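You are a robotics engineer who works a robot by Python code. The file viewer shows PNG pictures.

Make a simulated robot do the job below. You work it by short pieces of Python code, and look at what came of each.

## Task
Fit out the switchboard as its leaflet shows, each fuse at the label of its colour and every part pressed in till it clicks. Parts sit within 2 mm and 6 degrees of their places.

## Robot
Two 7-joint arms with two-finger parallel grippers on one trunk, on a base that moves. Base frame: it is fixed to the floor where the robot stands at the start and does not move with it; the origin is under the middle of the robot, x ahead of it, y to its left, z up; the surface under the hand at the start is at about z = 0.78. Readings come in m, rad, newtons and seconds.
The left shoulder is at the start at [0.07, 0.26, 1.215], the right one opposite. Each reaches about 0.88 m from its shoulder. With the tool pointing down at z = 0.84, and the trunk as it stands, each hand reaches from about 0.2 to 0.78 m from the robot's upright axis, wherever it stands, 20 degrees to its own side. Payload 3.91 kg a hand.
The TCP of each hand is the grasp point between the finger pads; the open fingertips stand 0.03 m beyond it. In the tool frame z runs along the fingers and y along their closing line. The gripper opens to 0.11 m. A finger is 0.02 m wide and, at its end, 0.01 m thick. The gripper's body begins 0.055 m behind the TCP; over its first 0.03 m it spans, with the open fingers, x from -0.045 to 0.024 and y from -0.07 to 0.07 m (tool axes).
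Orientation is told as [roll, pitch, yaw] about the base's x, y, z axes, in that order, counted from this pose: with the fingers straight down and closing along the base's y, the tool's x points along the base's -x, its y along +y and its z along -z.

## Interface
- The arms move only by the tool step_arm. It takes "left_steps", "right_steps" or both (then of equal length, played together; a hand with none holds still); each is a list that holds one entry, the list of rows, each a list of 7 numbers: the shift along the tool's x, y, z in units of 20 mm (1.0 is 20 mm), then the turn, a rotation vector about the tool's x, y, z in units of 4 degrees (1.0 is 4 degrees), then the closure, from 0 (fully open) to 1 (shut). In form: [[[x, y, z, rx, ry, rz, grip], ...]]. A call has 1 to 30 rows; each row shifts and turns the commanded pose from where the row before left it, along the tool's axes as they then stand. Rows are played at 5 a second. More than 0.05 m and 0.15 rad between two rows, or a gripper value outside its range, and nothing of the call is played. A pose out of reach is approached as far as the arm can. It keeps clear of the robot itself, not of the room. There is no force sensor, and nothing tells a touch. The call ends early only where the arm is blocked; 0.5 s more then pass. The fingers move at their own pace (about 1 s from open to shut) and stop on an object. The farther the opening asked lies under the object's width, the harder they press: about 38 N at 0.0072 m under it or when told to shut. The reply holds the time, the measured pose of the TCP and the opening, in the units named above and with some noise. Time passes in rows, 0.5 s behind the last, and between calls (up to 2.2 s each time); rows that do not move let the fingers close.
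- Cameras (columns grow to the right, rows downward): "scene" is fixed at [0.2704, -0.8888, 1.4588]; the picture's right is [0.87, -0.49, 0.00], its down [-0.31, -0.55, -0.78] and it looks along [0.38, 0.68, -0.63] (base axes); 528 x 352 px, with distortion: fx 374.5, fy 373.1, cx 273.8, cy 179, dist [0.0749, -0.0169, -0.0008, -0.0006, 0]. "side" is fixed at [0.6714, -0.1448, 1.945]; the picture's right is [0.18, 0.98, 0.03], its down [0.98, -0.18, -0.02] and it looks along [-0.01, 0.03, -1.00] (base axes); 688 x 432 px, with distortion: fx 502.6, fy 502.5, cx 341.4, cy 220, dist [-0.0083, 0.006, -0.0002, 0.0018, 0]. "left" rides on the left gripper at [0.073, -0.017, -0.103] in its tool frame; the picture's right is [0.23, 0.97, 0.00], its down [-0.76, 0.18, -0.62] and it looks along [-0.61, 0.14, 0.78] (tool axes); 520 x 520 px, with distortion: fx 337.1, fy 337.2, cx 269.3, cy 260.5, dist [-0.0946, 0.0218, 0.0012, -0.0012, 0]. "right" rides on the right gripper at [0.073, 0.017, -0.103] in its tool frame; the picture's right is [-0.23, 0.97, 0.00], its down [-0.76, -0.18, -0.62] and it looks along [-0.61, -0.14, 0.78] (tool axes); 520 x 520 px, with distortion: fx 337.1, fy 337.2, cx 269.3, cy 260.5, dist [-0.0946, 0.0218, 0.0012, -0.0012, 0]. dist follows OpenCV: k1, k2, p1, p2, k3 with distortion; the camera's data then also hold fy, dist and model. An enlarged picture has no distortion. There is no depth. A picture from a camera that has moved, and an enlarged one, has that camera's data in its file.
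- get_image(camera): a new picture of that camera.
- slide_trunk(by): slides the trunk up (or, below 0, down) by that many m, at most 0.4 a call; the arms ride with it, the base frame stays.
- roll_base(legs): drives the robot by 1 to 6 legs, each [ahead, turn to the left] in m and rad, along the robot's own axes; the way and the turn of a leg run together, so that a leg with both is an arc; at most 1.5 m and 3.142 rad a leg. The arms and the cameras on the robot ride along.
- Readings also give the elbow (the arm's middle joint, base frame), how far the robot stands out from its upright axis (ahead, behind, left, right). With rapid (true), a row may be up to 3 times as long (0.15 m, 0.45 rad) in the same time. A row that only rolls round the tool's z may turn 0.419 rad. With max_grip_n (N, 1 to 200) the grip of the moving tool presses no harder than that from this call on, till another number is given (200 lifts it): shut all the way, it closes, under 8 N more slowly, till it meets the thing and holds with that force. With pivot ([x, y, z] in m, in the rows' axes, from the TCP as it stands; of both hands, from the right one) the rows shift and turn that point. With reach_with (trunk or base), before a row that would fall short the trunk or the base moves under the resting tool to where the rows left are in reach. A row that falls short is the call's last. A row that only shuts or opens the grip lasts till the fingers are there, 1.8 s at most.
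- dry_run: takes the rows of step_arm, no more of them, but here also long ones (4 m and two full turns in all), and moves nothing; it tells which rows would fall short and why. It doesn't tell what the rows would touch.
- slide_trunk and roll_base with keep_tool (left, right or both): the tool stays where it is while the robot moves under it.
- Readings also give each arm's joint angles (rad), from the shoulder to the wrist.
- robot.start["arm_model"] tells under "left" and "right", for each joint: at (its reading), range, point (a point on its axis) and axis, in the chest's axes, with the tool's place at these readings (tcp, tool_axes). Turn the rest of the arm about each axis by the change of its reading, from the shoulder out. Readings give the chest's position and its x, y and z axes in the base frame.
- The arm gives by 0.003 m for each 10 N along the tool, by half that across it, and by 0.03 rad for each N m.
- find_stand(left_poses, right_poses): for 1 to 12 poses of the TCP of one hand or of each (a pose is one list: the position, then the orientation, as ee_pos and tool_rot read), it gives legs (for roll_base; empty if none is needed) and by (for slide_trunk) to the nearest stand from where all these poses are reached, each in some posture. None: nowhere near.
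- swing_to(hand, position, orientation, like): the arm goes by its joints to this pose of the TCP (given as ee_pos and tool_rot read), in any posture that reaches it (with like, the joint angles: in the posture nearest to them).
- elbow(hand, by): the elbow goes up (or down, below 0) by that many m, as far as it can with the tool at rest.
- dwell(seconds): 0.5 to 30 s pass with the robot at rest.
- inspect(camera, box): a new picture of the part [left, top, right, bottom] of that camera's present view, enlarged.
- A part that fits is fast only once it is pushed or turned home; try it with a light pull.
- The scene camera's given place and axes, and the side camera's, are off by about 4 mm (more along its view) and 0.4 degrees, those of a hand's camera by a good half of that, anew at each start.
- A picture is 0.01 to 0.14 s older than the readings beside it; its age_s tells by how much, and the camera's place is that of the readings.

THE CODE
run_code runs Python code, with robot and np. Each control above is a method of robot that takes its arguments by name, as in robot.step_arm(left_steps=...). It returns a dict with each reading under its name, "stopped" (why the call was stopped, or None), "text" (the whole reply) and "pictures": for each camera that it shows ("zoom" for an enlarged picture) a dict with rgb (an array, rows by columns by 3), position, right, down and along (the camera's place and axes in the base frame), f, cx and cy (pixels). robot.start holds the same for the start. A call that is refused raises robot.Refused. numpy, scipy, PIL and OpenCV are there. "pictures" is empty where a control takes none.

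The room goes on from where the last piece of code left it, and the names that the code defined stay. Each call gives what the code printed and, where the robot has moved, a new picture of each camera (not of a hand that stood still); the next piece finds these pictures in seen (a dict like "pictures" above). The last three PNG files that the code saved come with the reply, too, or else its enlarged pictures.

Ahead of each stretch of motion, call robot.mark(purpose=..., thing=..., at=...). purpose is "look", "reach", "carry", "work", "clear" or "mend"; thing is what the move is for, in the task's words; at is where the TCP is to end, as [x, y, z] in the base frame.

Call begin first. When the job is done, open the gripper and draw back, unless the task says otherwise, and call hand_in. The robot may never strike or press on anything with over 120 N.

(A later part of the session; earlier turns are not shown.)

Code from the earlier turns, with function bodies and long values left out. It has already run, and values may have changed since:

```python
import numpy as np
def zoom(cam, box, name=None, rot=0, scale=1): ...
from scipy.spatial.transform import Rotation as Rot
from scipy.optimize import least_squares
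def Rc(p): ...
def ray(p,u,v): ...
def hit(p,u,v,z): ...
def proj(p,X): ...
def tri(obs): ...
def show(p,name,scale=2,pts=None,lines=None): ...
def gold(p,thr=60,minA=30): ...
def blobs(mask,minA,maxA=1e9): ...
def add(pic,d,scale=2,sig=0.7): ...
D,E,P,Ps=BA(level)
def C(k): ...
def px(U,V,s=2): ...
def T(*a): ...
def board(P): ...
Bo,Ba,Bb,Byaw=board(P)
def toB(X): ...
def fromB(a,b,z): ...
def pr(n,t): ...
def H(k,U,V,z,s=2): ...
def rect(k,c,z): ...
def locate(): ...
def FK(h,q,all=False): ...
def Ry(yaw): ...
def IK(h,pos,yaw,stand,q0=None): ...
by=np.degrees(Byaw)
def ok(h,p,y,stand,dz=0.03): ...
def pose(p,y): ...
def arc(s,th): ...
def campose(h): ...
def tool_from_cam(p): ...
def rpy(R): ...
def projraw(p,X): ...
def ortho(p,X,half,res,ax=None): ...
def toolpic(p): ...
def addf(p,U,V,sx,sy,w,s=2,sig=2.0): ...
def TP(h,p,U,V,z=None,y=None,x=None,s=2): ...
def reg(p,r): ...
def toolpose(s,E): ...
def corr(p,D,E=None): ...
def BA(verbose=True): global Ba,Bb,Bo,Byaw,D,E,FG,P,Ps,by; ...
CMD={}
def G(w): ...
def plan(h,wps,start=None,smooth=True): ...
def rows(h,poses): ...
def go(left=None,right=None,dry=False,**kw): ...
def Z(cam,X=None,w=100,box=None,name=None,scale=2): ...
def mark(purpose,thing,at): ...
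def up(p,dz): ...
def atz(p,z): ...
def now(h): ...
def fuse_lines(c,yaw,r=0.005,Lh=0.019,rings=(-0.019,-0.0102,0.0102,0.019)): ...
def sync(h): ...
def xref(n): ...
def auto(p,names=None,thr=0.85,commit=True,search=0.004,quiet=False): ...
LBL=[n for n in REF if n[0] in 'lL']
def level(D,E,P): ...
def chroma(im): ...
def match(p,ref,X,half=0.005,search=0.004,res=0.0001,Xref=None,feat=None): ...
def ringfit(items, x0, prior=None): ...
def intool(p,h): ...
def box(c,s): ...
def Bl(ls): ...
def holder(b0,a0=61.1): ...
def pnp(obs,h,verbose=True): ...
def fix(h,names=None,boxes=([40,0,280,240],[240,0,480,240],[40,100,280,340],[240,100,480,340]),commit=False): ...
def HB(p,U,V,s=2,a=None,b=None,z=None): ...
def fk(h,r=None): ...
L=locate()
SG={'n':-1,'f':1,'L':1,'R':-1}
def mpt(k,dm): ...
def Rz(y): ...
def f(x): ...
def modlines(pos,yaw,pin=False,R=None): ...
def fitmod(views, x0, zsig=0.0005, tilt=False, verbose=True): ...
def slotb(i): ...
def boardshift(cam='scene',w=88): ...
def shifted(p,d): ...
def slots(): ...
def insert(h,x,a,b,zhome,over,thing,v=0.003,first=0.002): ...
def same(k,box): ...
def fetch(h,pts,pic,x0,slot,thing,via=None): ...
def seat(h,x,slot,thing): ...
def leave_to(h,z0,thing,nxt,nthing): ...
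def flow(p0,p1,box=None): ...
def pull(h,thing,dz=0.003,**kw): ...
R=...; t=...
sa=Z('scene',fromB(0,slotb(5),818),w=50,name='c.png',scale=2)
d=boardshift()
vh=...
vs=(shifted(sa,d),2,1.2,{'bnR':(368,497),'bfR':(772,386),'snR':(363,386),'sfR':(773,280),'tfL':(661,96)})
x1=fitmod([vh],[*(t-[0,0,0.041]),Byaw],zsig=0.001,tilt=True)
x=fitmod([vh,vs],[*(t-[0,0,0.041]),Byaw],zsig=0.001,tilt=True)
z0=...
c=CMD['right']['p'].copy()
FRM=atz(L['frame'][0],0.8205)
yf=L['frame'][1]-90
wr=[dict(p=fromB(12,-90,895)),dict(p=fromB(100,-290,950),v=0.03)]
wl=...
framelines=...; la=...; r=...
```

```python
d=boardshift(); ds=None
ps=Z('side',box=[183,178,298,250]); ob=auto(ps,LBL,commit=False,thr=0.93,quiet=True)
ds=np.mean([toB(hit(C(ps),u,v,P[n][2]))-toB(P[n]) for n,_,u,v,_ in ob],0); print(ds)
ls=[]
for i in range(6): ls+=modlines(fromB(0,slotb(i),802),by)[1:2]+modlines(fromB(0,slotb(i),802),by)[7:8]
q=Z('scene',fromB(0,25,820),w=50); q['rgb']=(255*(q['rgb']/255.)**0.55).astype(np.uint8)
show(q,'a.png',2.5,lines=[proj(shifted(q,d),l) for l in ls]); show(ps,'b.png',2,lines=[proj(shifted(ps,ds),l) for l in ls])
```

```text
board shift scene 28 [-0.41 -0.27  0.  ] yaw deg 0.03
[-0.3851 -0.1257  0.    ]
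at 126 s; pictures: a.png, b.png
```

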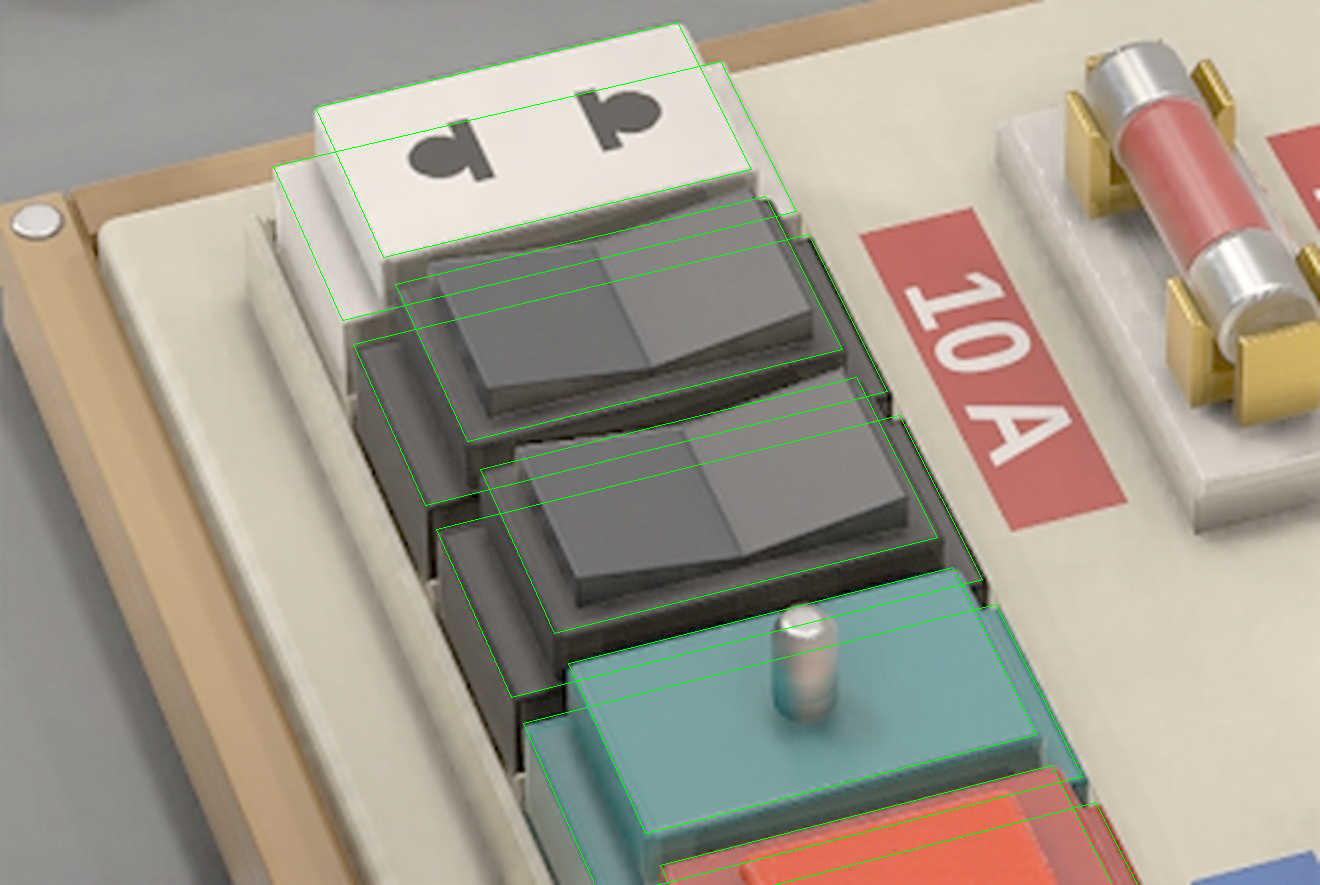

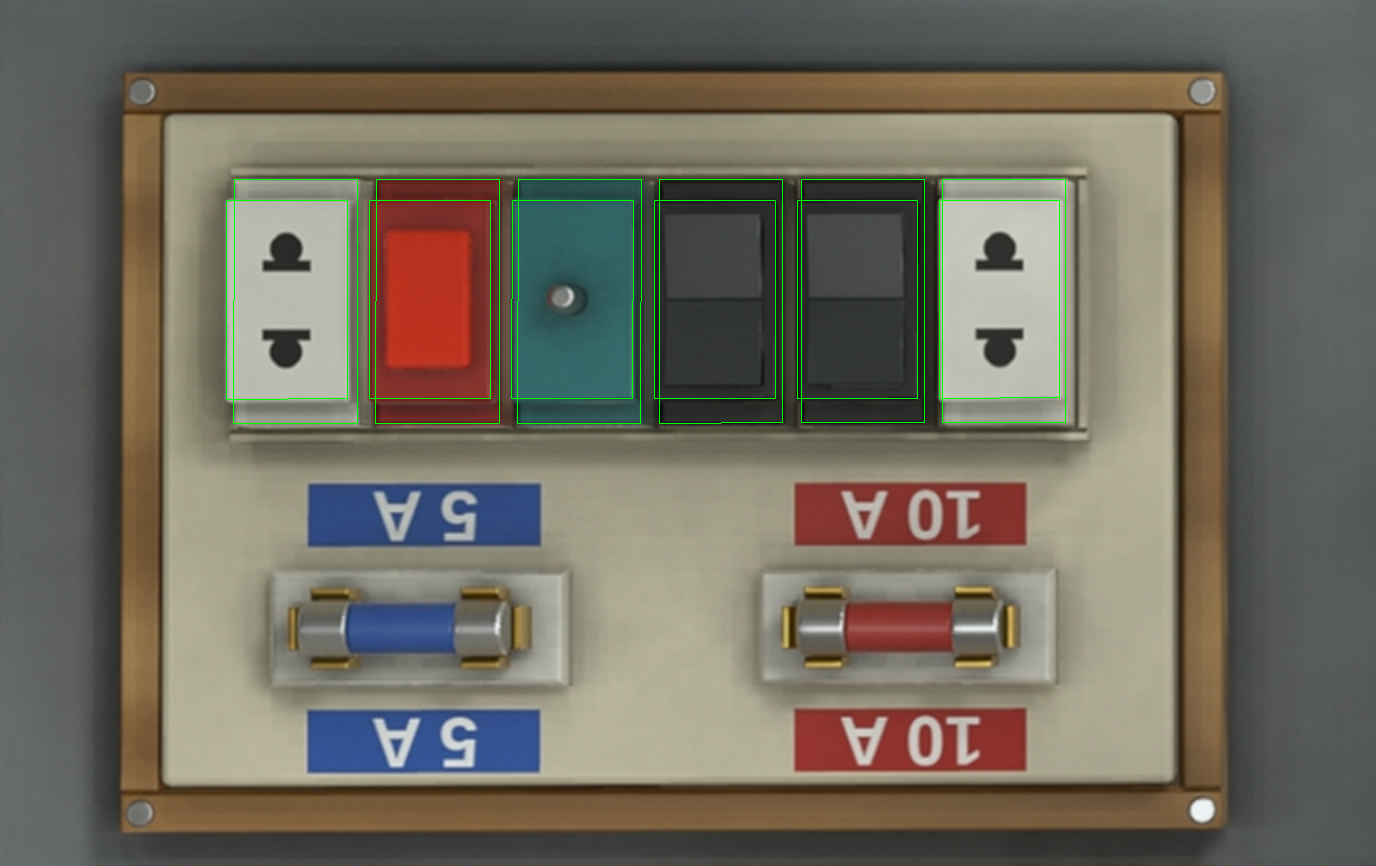

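```python
FD=dict(A=0.02835,B=0.0829,h=0.0208,a=0.01965,b=0.0785)
def fpt(k):
    lv,sa_,sb_=k[0],SG[k[1]],SG[k[2]]
    return {'o':np.array([sa_*FD['A'],sb_*FD['B'],FD['h']]),'i':np.array([sa_*FD['a'],sb_*FD['b'],FD['h']]),'b':np.array([sa_*FD['A'],sb_*FD['B'],0])}[lv]
def fitpart(ptf,views,x0,zsig=0.001,tilt=0.01):
    # each item: key of a corner -> pixel, or (key1,key2,U,V) a point on the edge between two corners
    x0=np.array(list(x0)+[0,0],float)
    def pose(x): return x[:3],Rot.from_rotvec([x[4],x[5],0]).as_matrix()@Rz(x[3])
    def f(x):
        c,R=pose(x); r=[]
        for p,s,sg,items in views:
            for it in items:
                q=np.array(px(it[-2],it[-1],s))
                if len(it)==3: r+=list((proj(p,c+R@ptf(it[0]))[0]-q)/sg)
                else:
                    a,b=proj(p,[c+R@ptf(it[0]),c+R@ptf(it[1])]); u=(b-a)/np.linalg.norm(b-a); r.append((u[0]*(q-a)[1]-u[1]*(q-a)[0])/sg)
        return np.array(r+[(x[2]-x0[2])/zsig]+list(x[4:]/tilt))
    s=least_squares(f,x0,x_scale=1e-3)
    rv=np.array([s.x[4],s.x[5],0])
    print('fit',np.round(toB(s.x[:3]),2),'yaw-board',round(np.degrees(s.x[3])-by,2),'tilt about a,b (deg)',np.round(np.degrees([rv@Ba,rv@Bb]),2),'res',np.round(s.fun,1))
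    return s.x,pose(s.x)[1]
x,_=fitpart(fpt,[(C(la),2.5,1.0,[('ofL',1148,67),('ifL',1043,98),('inL','inR',612,0),('inL','inR',414,1150),('ofL','ofR',708,1198),('ifL','ifR',655,1192),('onL','onR',358,1143)])],[*atz(FRM,0.780),np.radians(L['frame'][1])],zsig=0.0007,tilt=0.001)
sync('left')
g=atz(x[:3],x[2]+0.0402); yf=np.degrees(x[3])-90
mark('reach','frame',g)
r=go(left=[dict(p=g,yaw=yf,v=0.007,stop=True),dict(g=1.0,hold=1)]); print(fk('left'))
if 0.052<r['left_grip_width']<0.059:
    Hf=fromB(0,0,863.0)
    mark('carry','frame',Hf)
    r=go(left=[dict(p=atz(g,0.868)-Ba*0.004,v=0.02),dict(p=fromB(175,15,895),v=0.03),dict(p=fromB(4,0,895),yaw=by-90,v=0.035),dict(p=atz(Hf,0.878),v=0.012),dict(p=Hf,v=0.005)]); print(fk('left'))
    t,R=fix('left',names=LBL,boxes=([300,0,520,220],[280,120,500,340]))
    la=Z('left',box=[130,0,460,330],name='a.png',scale=2.5)
    sa=Z('scene',fromB(0,-20,825),w=80,name='c.png',scale=2.5)
```

```text
fit [211.1   16.66 780.63] yaw-board 2.34 tilt about a,b (deg) [ 0. -0.] res [ 0.7 -0.4 -1.5  0.2  0.8  0.2 -0.5 -0.3  0.4  0.9 -0.  -0. ]
sync left [ 0.18  0.95 -0.54] rot err [-2.5 -0.3  1.6]
left 6 rows t=128.4 cmd [211.1  16.7 820.8] ee-cmd [ 0.1  0.1 -0.9] rot [-0.7  2.1 -3.1] w 0.056 q [1.525, -0.063, -2.105, 1.023, -1.082, 0.229, 1.59] chest z 1.218
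[211.   16.6 820.7]
left 17 rows t=132.1 cmd [  0.   0. 863.] ee-cmd [-0.4 -0.2 -0.4] rot [-1.   0.2  1.8] w 0.056 q [1.587, -0.159, -1.927, 1.696, -1.211, -0.03, 2.248] chest z 1.2169
[  0.5  -0.4 862.5]
pnp left56 10 marks, rms 0.65 tool [ -0.52   0.43 863.61] tool-cmd [-0.52  0.43  0.61] rot-cmd [-2.7 -0.1  4.2] vs readings [-0.1  0.2  0.4 -0.1 -0.3  1. ]
at 132 s; pictures: scene, left, side, a.png, c.png
```

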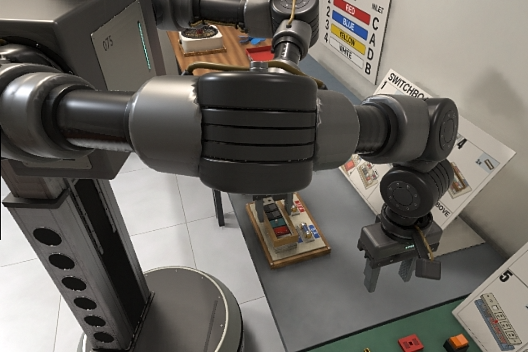

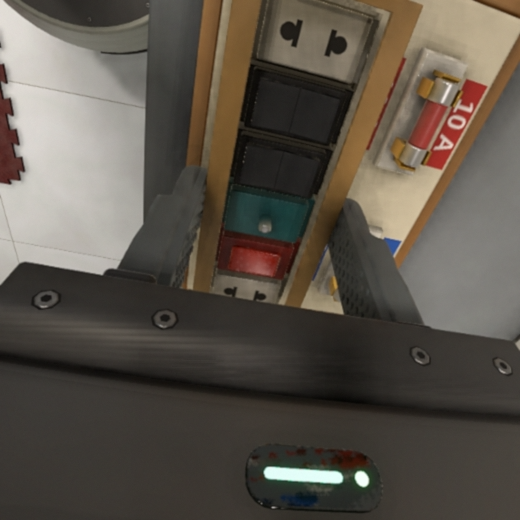

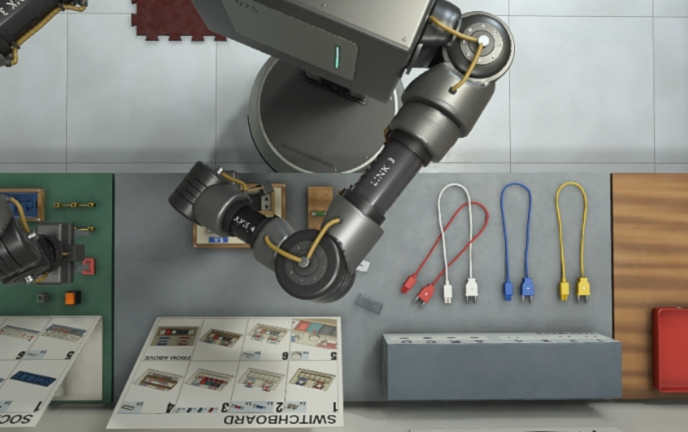

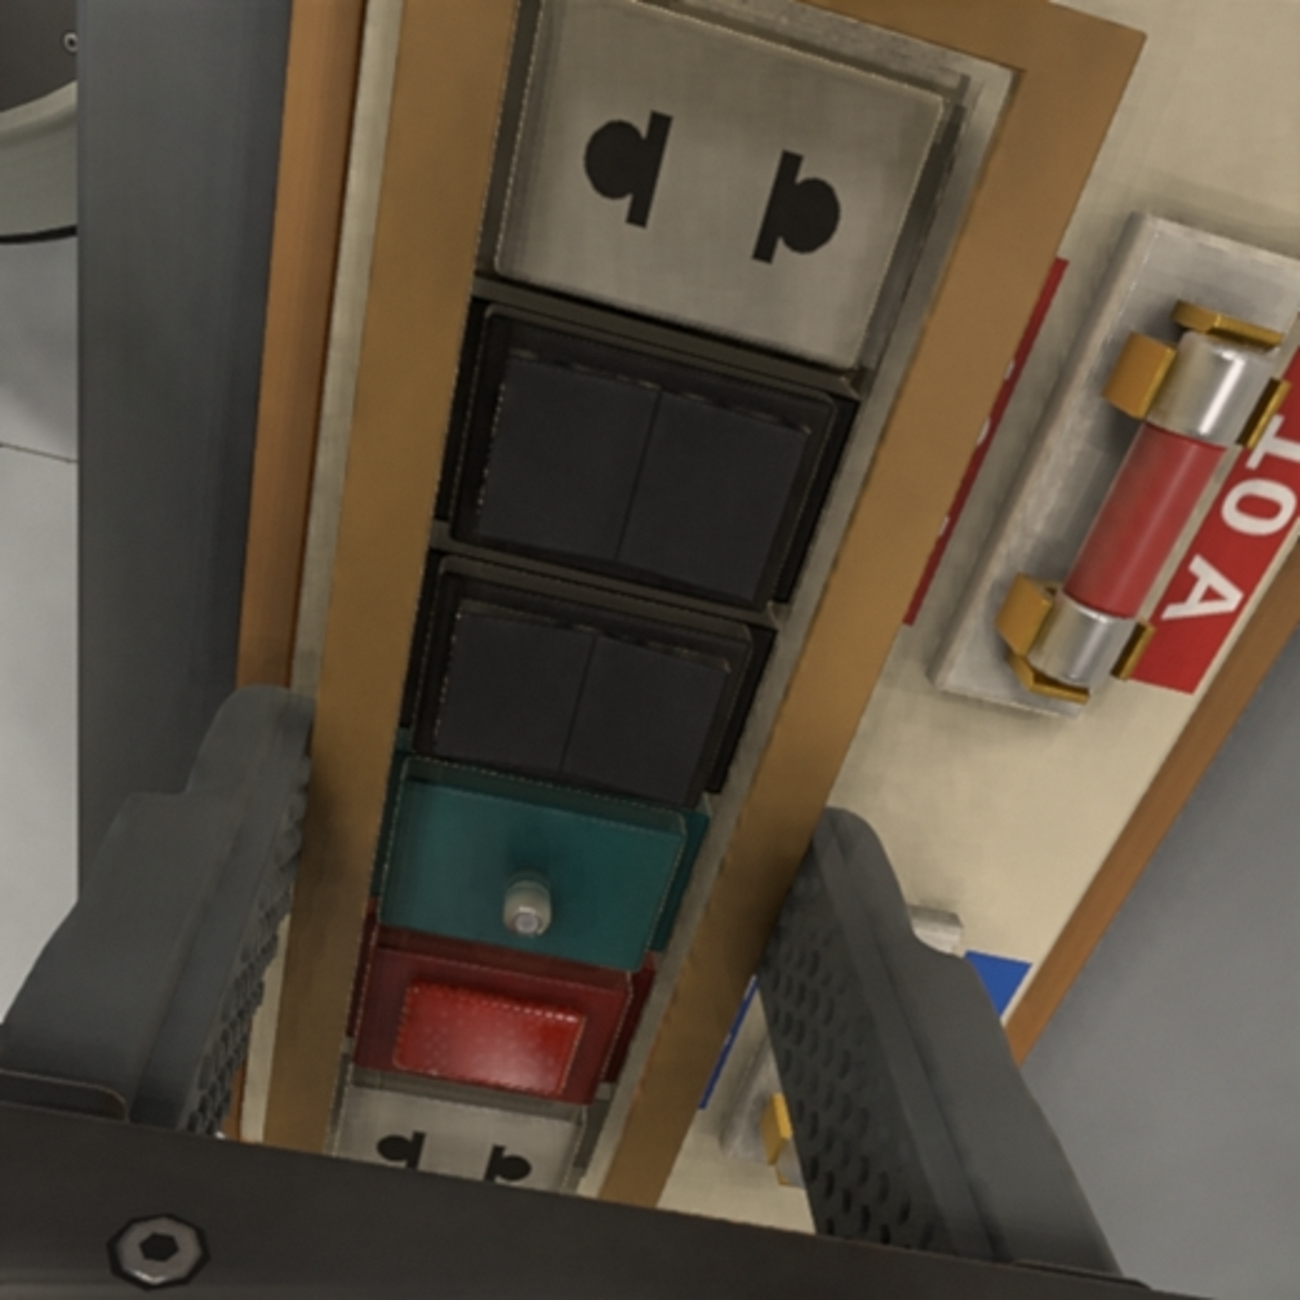

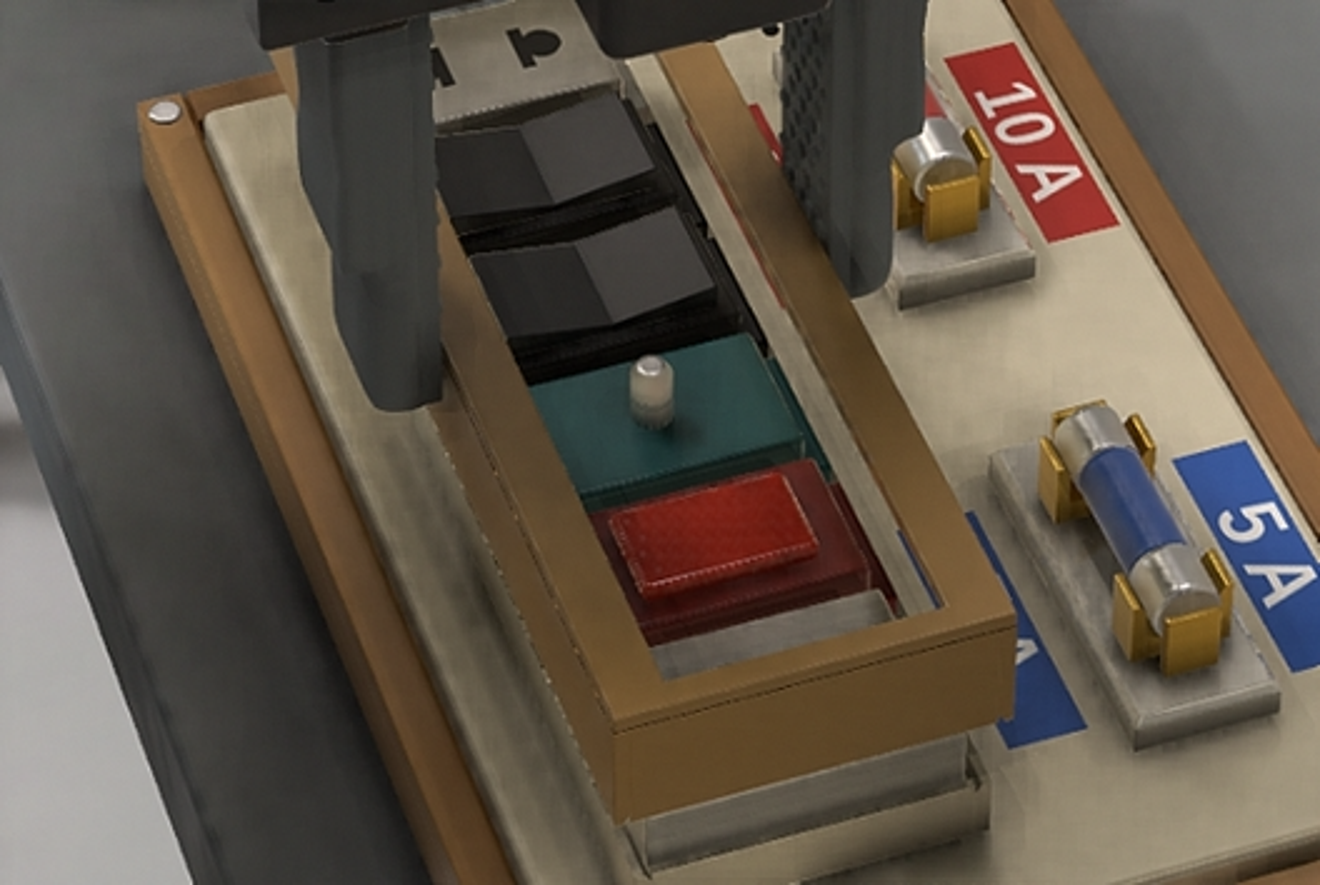

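```python
d=boardshift()
print('check s0', [np.round(HB(la,U,V,2.5,z=825.4),2) for U,V in [(496,275),(849,371),(945,100)]],'expect',(-18.4,54.75),(18.4,54.75),(18.4,77.1),'pin',HB(la,527,921,2.5,z=835.55))
vh=(C(la),2.5,1.0,[('ofL',1146,35),('ifL',1021,71),('inL','inR',520,0),('inL','inR',323,1153),('inL','inR',420,590),('ofL','ofR',657,1205),('ifL','ifR',598,1197),('ifL','ifR',830,590),('ofL','ofR',900,630),('onL','onR',402,0),('onL','onR',264,1143),('ofL','onL',1050,2)])
vs=(shifted(sa,d),2.5,0.8,[('onR',612,722),('ofR',1015,612),('inR',664,680),('ifR',943,605),('inR','inL',540,405),('ifR','ifL',680,100),('ofR','ofL',900,395)])
t,R=now('left'); x0=[*(t-[0,0,0.0402]),Byaw]
x1,_=fitpart(fpt,[vh],x0,zsig=0.001,tilt=0.004); x2,_=fitpart(fpt,[vs],x0,zsig=0.001,tilt=0.004); x,Rf=fitpart(fpt,[vh,vs],x0,zsig=0.001,tilt=0.01)
print('in hand',R.T@(x[:3]-t)*1000, 'tool tilt about a,b',np.degrees([rpy(R)[0],rpy(R)[1]]))
show(la,'a.png',2.5,lines=[proj(C(la),l) for l in framelines(x[:3],0,Rf)+modlines(fromB(0,slotb(0),802),by)[7:8]+modlines(fromB(0,slotb(3),802),by)[7:8]+modlines(fromB(0,slotb(4),802),by)[7:8]])
show(sa,'c.png',2.5,lines=[proj(shifted(sa,d),l) for l in framelines(x[:3],0,Rf)+slots()[:2]])
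```

```text
board shift scene 16 [-0.42 -0.3   0.  ] yaw deg 0.05
check s0 [array([-18.69,  54.11, 825.4 ]), array([ 18.59,  54.25, 825.4 ]), array([ 18.65,  77.17, 825.4 ])] expect (-18.4, 54.75) (18.4, 54.75) (18.4, 77.1) pin [ -0.07 -12.93 835.55]
fit [ -0.61   0.83 823.65] yaw-board 0.28 tilt about a,b (deg) [0.02 0.01] res [ 1.1 -0.3 -0.5  0.5 -0.1  0.8  0.1  0.4  0.4 -1.5 -0.4  0.5 -0.8  0.1  0.2  0.1  0. ]
fit [ -0.39   2.08 823.17] yaw-board 0.17 tilt about a,b (deg) [ 0.03 -0.03] res [ 0.2 -0.7  0.5  0.2  0.1 -0.1 -0.1  0.3  1.6 -0.5 -0.3 -0.2  0.1 -0.2]
fit [ -0.73   0.8  824.01] yaw-board 0.16 tilt about a,b (deg) [-0.29 -0.01] res [ 1.2 -0.3 -0.4  0.3  0.1  0.1 -0.2  0.4  0.3 -1.5 -0.3  0.6 -1.7 -0.1  0.4 -0.6  1.   0.3  0.3  0.1  0.4  0.4  1.8 -0.2 -0.5  0.6 -0.5  0.1]
in hand [ 0.472  -0.2314 39.5925] tool tilt about a,b [ 0.0327 -0.1521]
at 132 s; pictures: a.png, c.png
```

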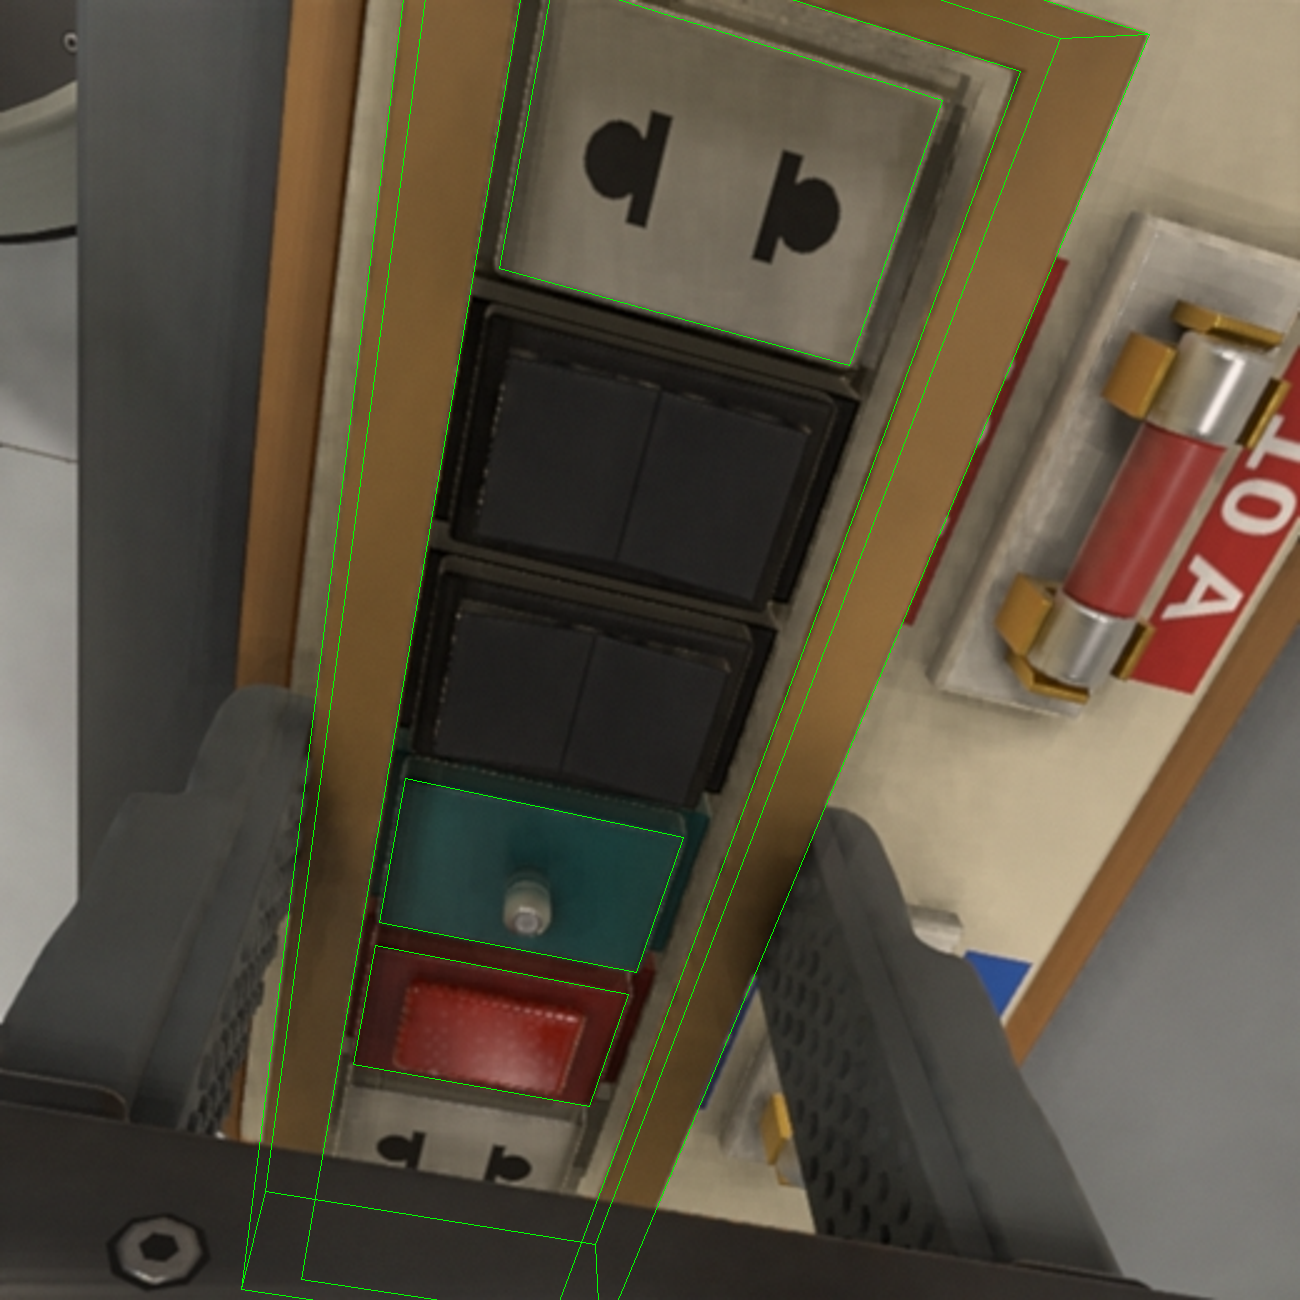

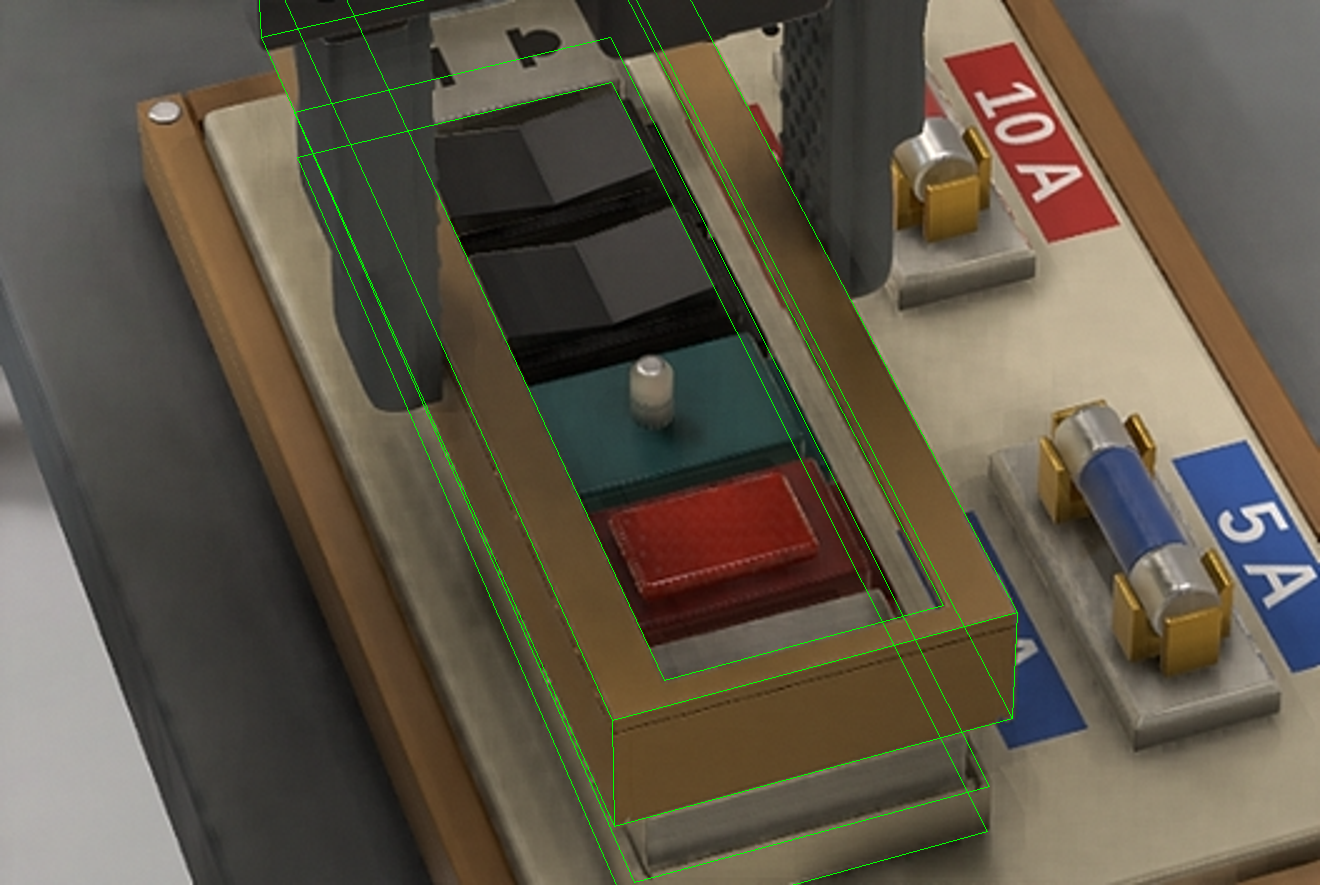

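```python
ihf=R.T@(x[:3]-t); sync('left'); c=CMD['left']['p'].copy()
dyaw=np.radians(-0.2); Rn=Rz(dyaw)@CMD['left']['R']; home=fromB(0,0,800.4)+(t-x[:3])
mark('carry','frame',home)
r=go(left=[dict(p=atz(home,c[2]-0.003),R=Rn,n=1),dict(p=up(home,0.011),v=0.004),dict(p=up(home,0.005),v=0.002)]); print(fk('left'))
t,R=fix('left',names=LBL,boxes=([300,0,520,220],[280,120,500,340])); print('frame',toB(t+R@ihf))
la=Z('left',box=[130,0,460,330],name='a.png',scale=2)
sa=Z('scene',fromB(0,-20,825),w=80,name='c.png',scale=2.5)
```

```text
sync left [-0.52  0.43  0.61] rot err [-2.7 -0.1  4.2]
left 9 rows t=134.2 cmd [  0.2  -0.4 845. ] ee-cmd [ 0.4 -0.8 -0.7] rot [-0.6  2.2 -0.7] w 0.056 q [1.55, -0.164, -1.953, 1.66, -1.192, -0.054, 2.211] chest z 1.2169
[  1.7  -1.  843.7]
pnp left57 12 marks, rms 0.59 tool [  0.52  -0.02 844.97] tool-cmd [ 0.31  0.34 -0.03] rot-cmd [-3.4  1.3  2.5] vs readings [ 0.1  0.6  0.7 -0.8 -0.1  2.7]
frame [  0.2628   0.3079 805.3728]
at 134 s; pictures: scene, left, side, a.png, c.png
```

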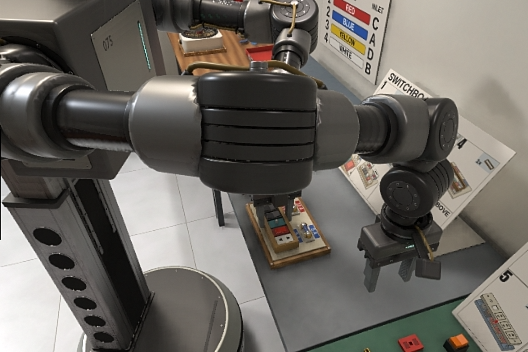

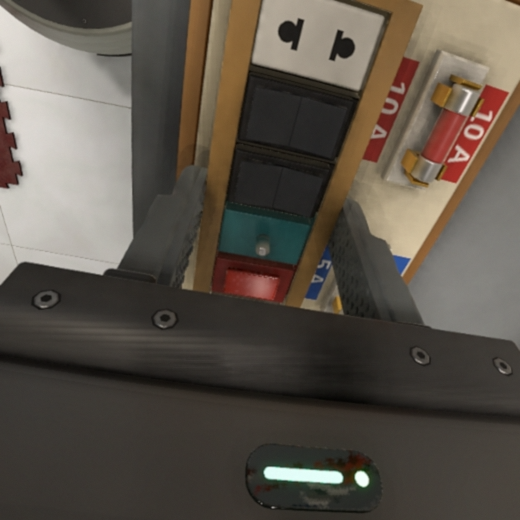

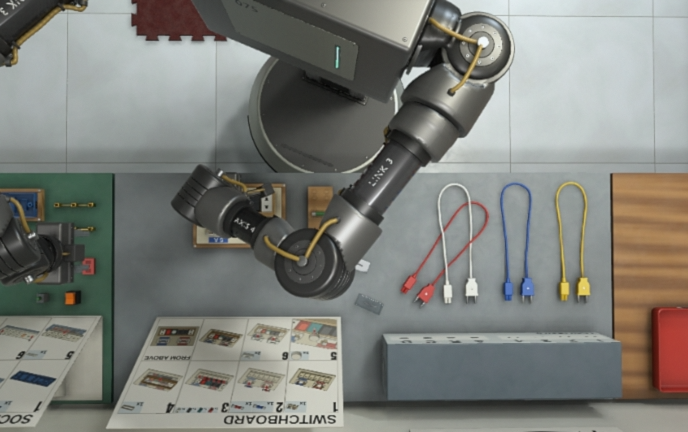

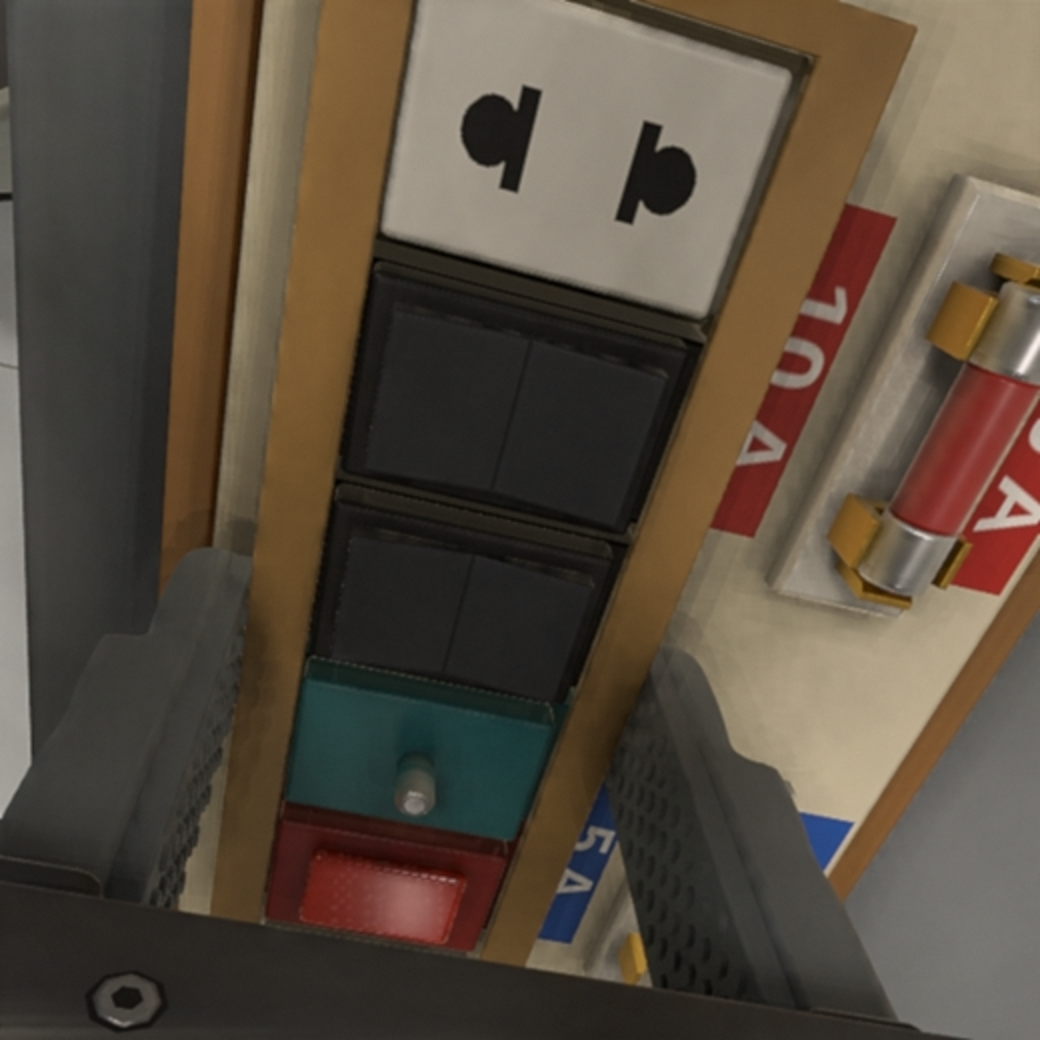

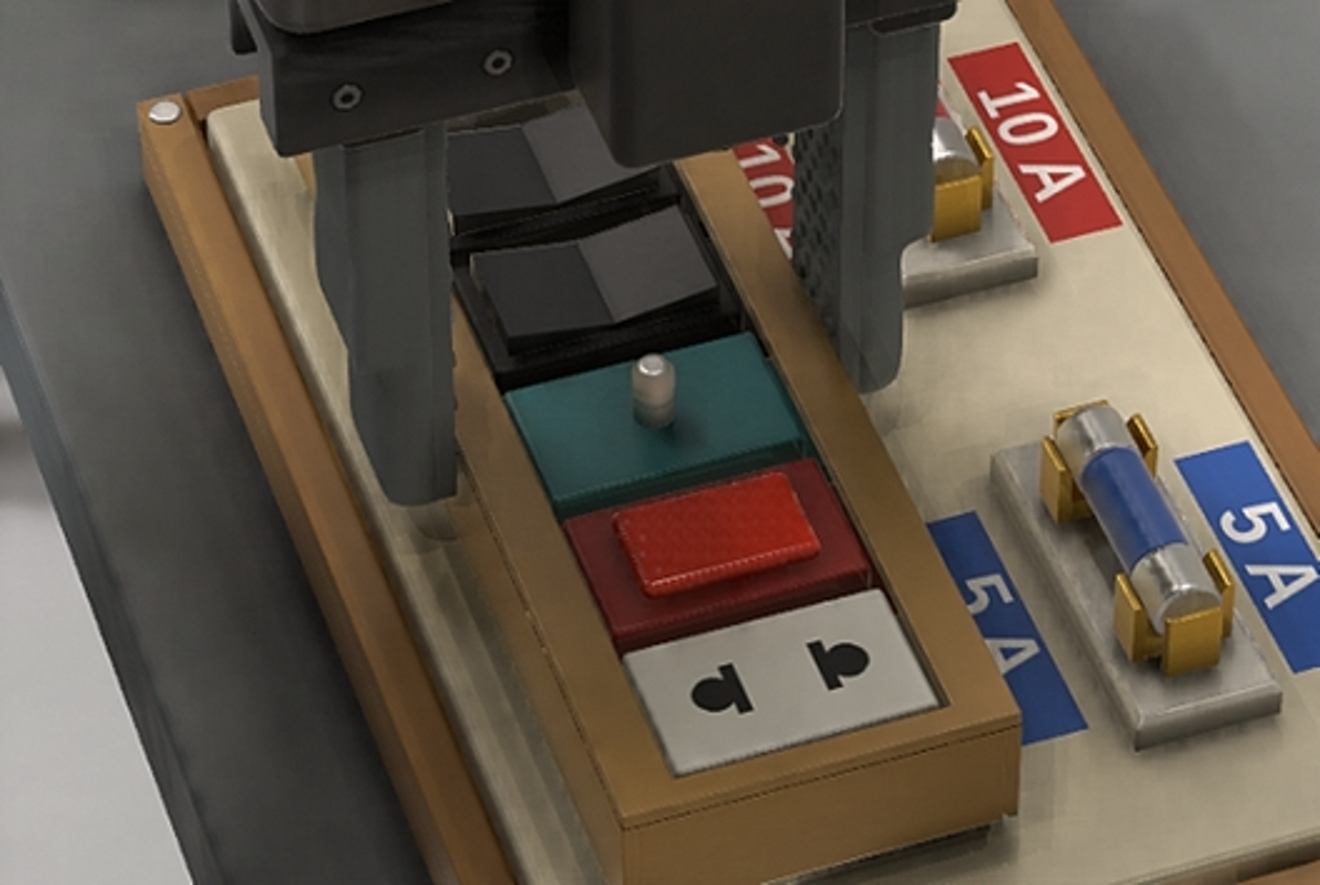

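```python
mark('work','frame',home)
r=go(left=[dict(p=up(CMD['left']['p'],-0.0135),v=0.003,hold=1)]); print(fk('left'))
FB=dict(names=LBL,boxes=([300,0,520,220],[280,120,500,340]))
t,R=fix('left',**FB); print('frame',toB(t+R@ihf))
la=Z('left',box=[130,0,460,330],name='a.png',scale=2)
sa=Z('scene',fromB(0,-30,815),w=80,name='c.png',scale=2.5)
```

```text
left 8 rows t=135.9 cmd [  0.2  -0.4 831.5] ee-cmd [ 1.1 -1.2  9.5] rot [-1.   0.2  0.3] w 0.056 q [1.539, -0.169, -1.958, 1.642, -1.19, -0.058, 2.199] chest z 1.2182
[  1.1  -2.3 840.8]
pnp left58 9 marks, rms 0.56 tool [  0.04  -0.5  840.82] tool-cmd [-0.17 -0.13  9.33] rot-cmd [-2.6  1.2  1.9] vs readings [-0.7  1.  -0.1 -0.7  0.1  2.1]
frame [ -0.2189  -0.1345 801.2306]
at 136 s; pictures: scene, left, side, a.png, c.png
```

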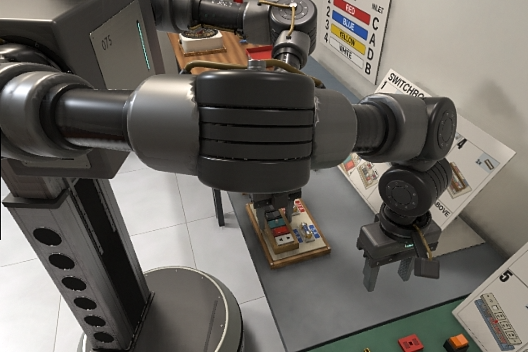

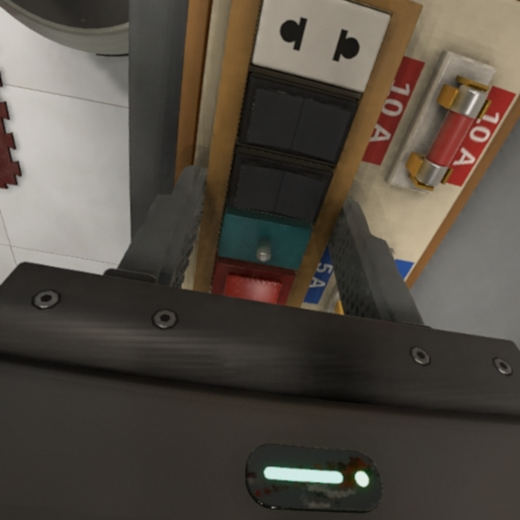

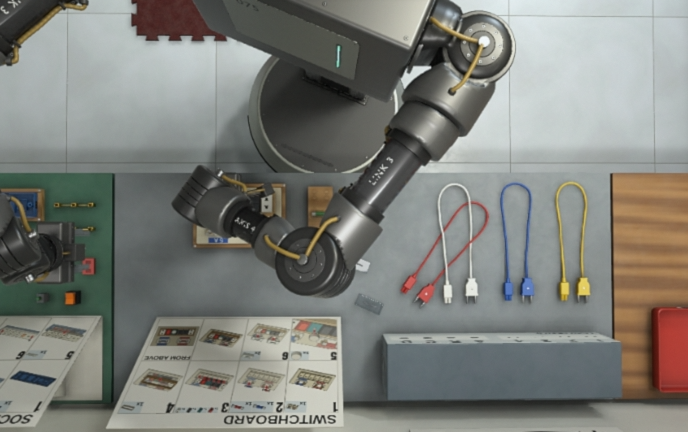

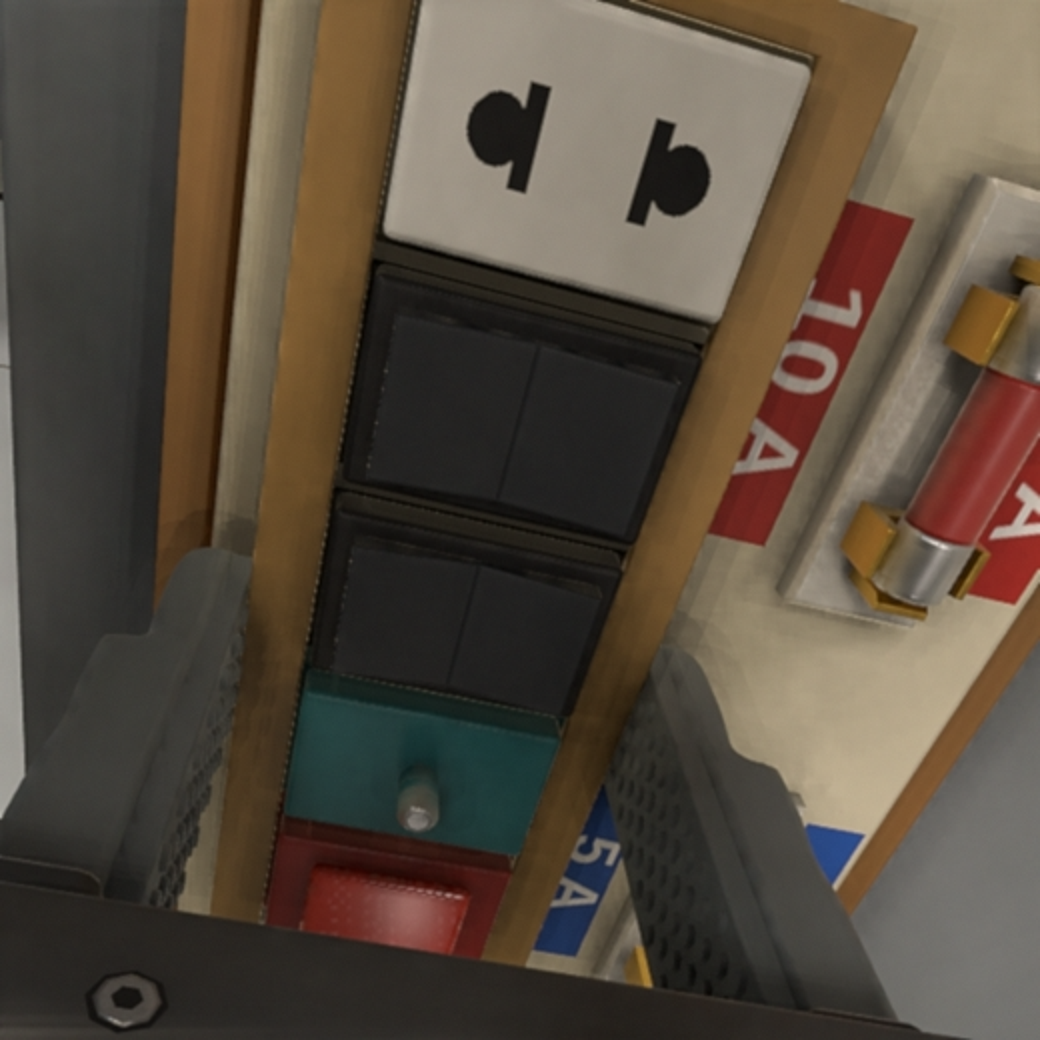

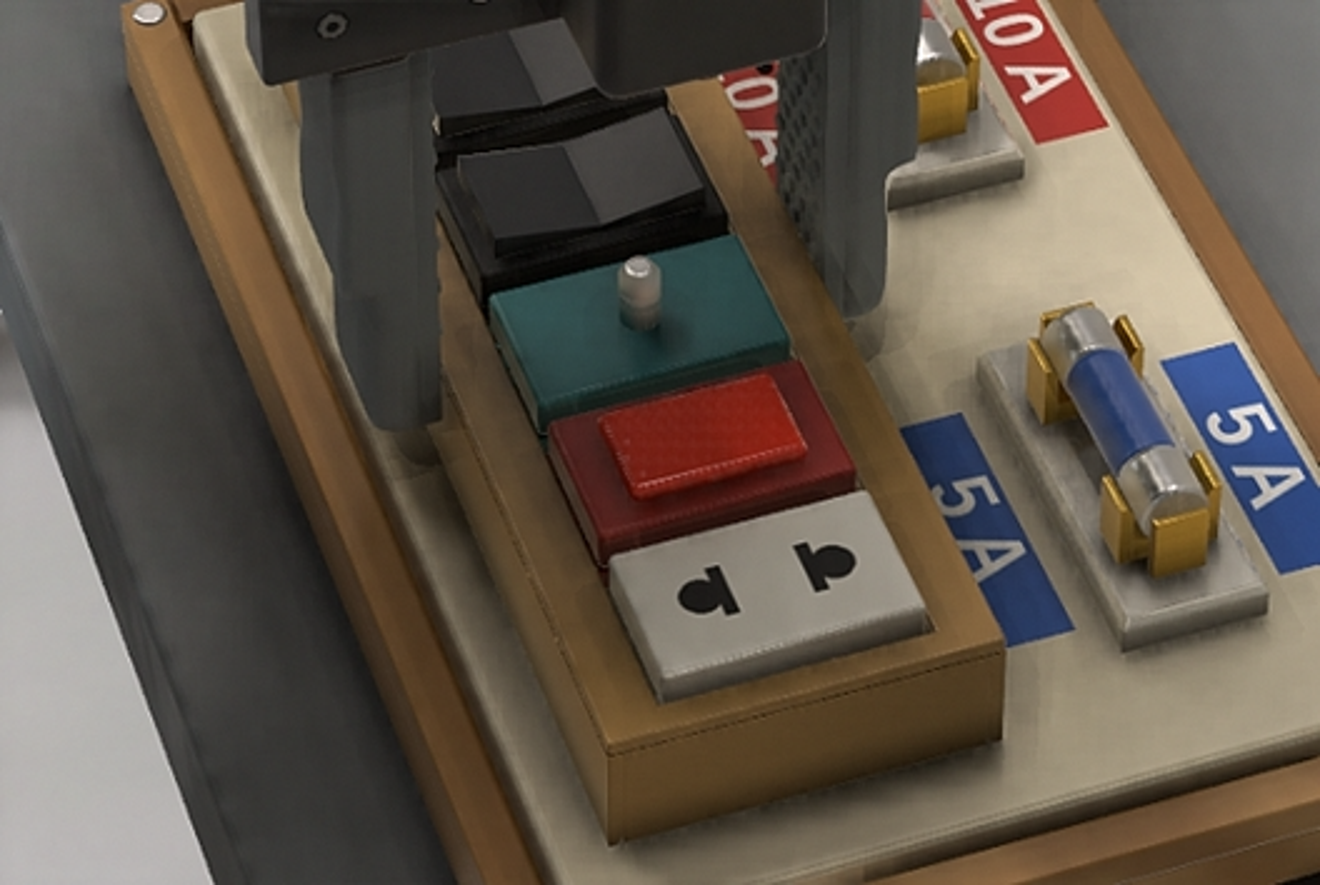

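```python
def pull2(h,thing,dz,fb,box,bb):
    t,R=now(h); z0=t[2]; p0=Z(h,box=box); boardshift()
    mark('work',thing,up(t,dz))
    r=go(**{h:[dict(p=atz(CMD[h]['p'],z0+dz),v=0.005,hold=1)]}); print(fk(h))
    t2,R2=fix(h,**fb); p1=Z(h,box=box); boardshift()
    show(p0,'b.png',1.5);show(p1,'c.png',1.5)
    fl=flow(p0,p1,bb); held=np.abs(fl).max()<1.6 and t2[2]-z0<0.0011; print('rise against the board',round((t2[2]-z0)*1000,2),'board flow px',fl,'held',held); return held,z0
held,z0=pull2('left','frame',0.0028,FB,[300,40,500,240],[260,60,500,420])
p=Z('side',box=[295,245,410,317])
KN=atz(L['knob'][0],0.8152)
if held:
    c=CMD['left']['p'].copy()
    mark('clear','frame',atz(c,0.878))
    go(left=[dict(p=atz(c,z0),n=1,stop=True),dict(g=G(0.066),hold=1),dict(p=atz(c,0.876),v=0.016)])
    mark('reach','knob',KN)
    r=go(left=[dict(p=fromB(25,25,888),g=G(0.032)),dict(p=atz(KN,0.868)-Bb*0.008-Ba*0.008),dict(p=atz(KN,0.848),v=0.02),dict(p=atz(KN,0.832),v=0.01)]); print(fk('left'))
    la=Z('left',box=[205,120,345,260],name='a.png',scale=2)
```

```text
board shift scene 15 [ 0.17 -0.55  0.  ] yaw deg -0.08
left 6 rows t=137.3 cmd [  0.2  -0.4 843.6] ee-cmd [ 1.6 -1.5 -2.1] rot [1.9 4.7 0.3] w 0.056 q [1.543, -0.166, -1.951, 1.649, -1.196, -0.052, 2.204] chest z 1.2164
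[  0.8  -0.4 841.2]
pnp left59 10 marks, rms 0.76 tool [  0.17  -0.57 841.2 ] tool-cmd [-0.04 -0.2  -2.43] rot-cmd [-0.4  4.9  2.4] vs readings [-0.6  0.9 -0.9 -0.5 -0.2  1.2]
board shift scene 15 [1.   0.76 0.  ] yaw deg -0.06
rise against the board 0.37 board flow px [-0.09 -0.06] held True
left 7 rows t=139.5 cmd [  0.2  -0.4 876. ] ee-cmd [ 0.6 -1.2 -1.2] rot [0.6 2.9 2.3] w 0.0662 q [1.62, -0.159, -1.909, 1.707, -1.218, 0.003, 2.253] chest z 1.2144
left 13 rows t=142.4 cmd [193.9 199.5 832. ] ee-cmd [-1.6 -3.1 -0.1] rot [0.6 2.9 2.3] w 0.0321 q [1.597, 0.449, -2.07, 1.719, -1.084, -0.042, 1.649] chest z 1.214
[193.1 197.  831.2]
at 142 s; pictures: scene, left, side, b.png, c.png, a.png
```

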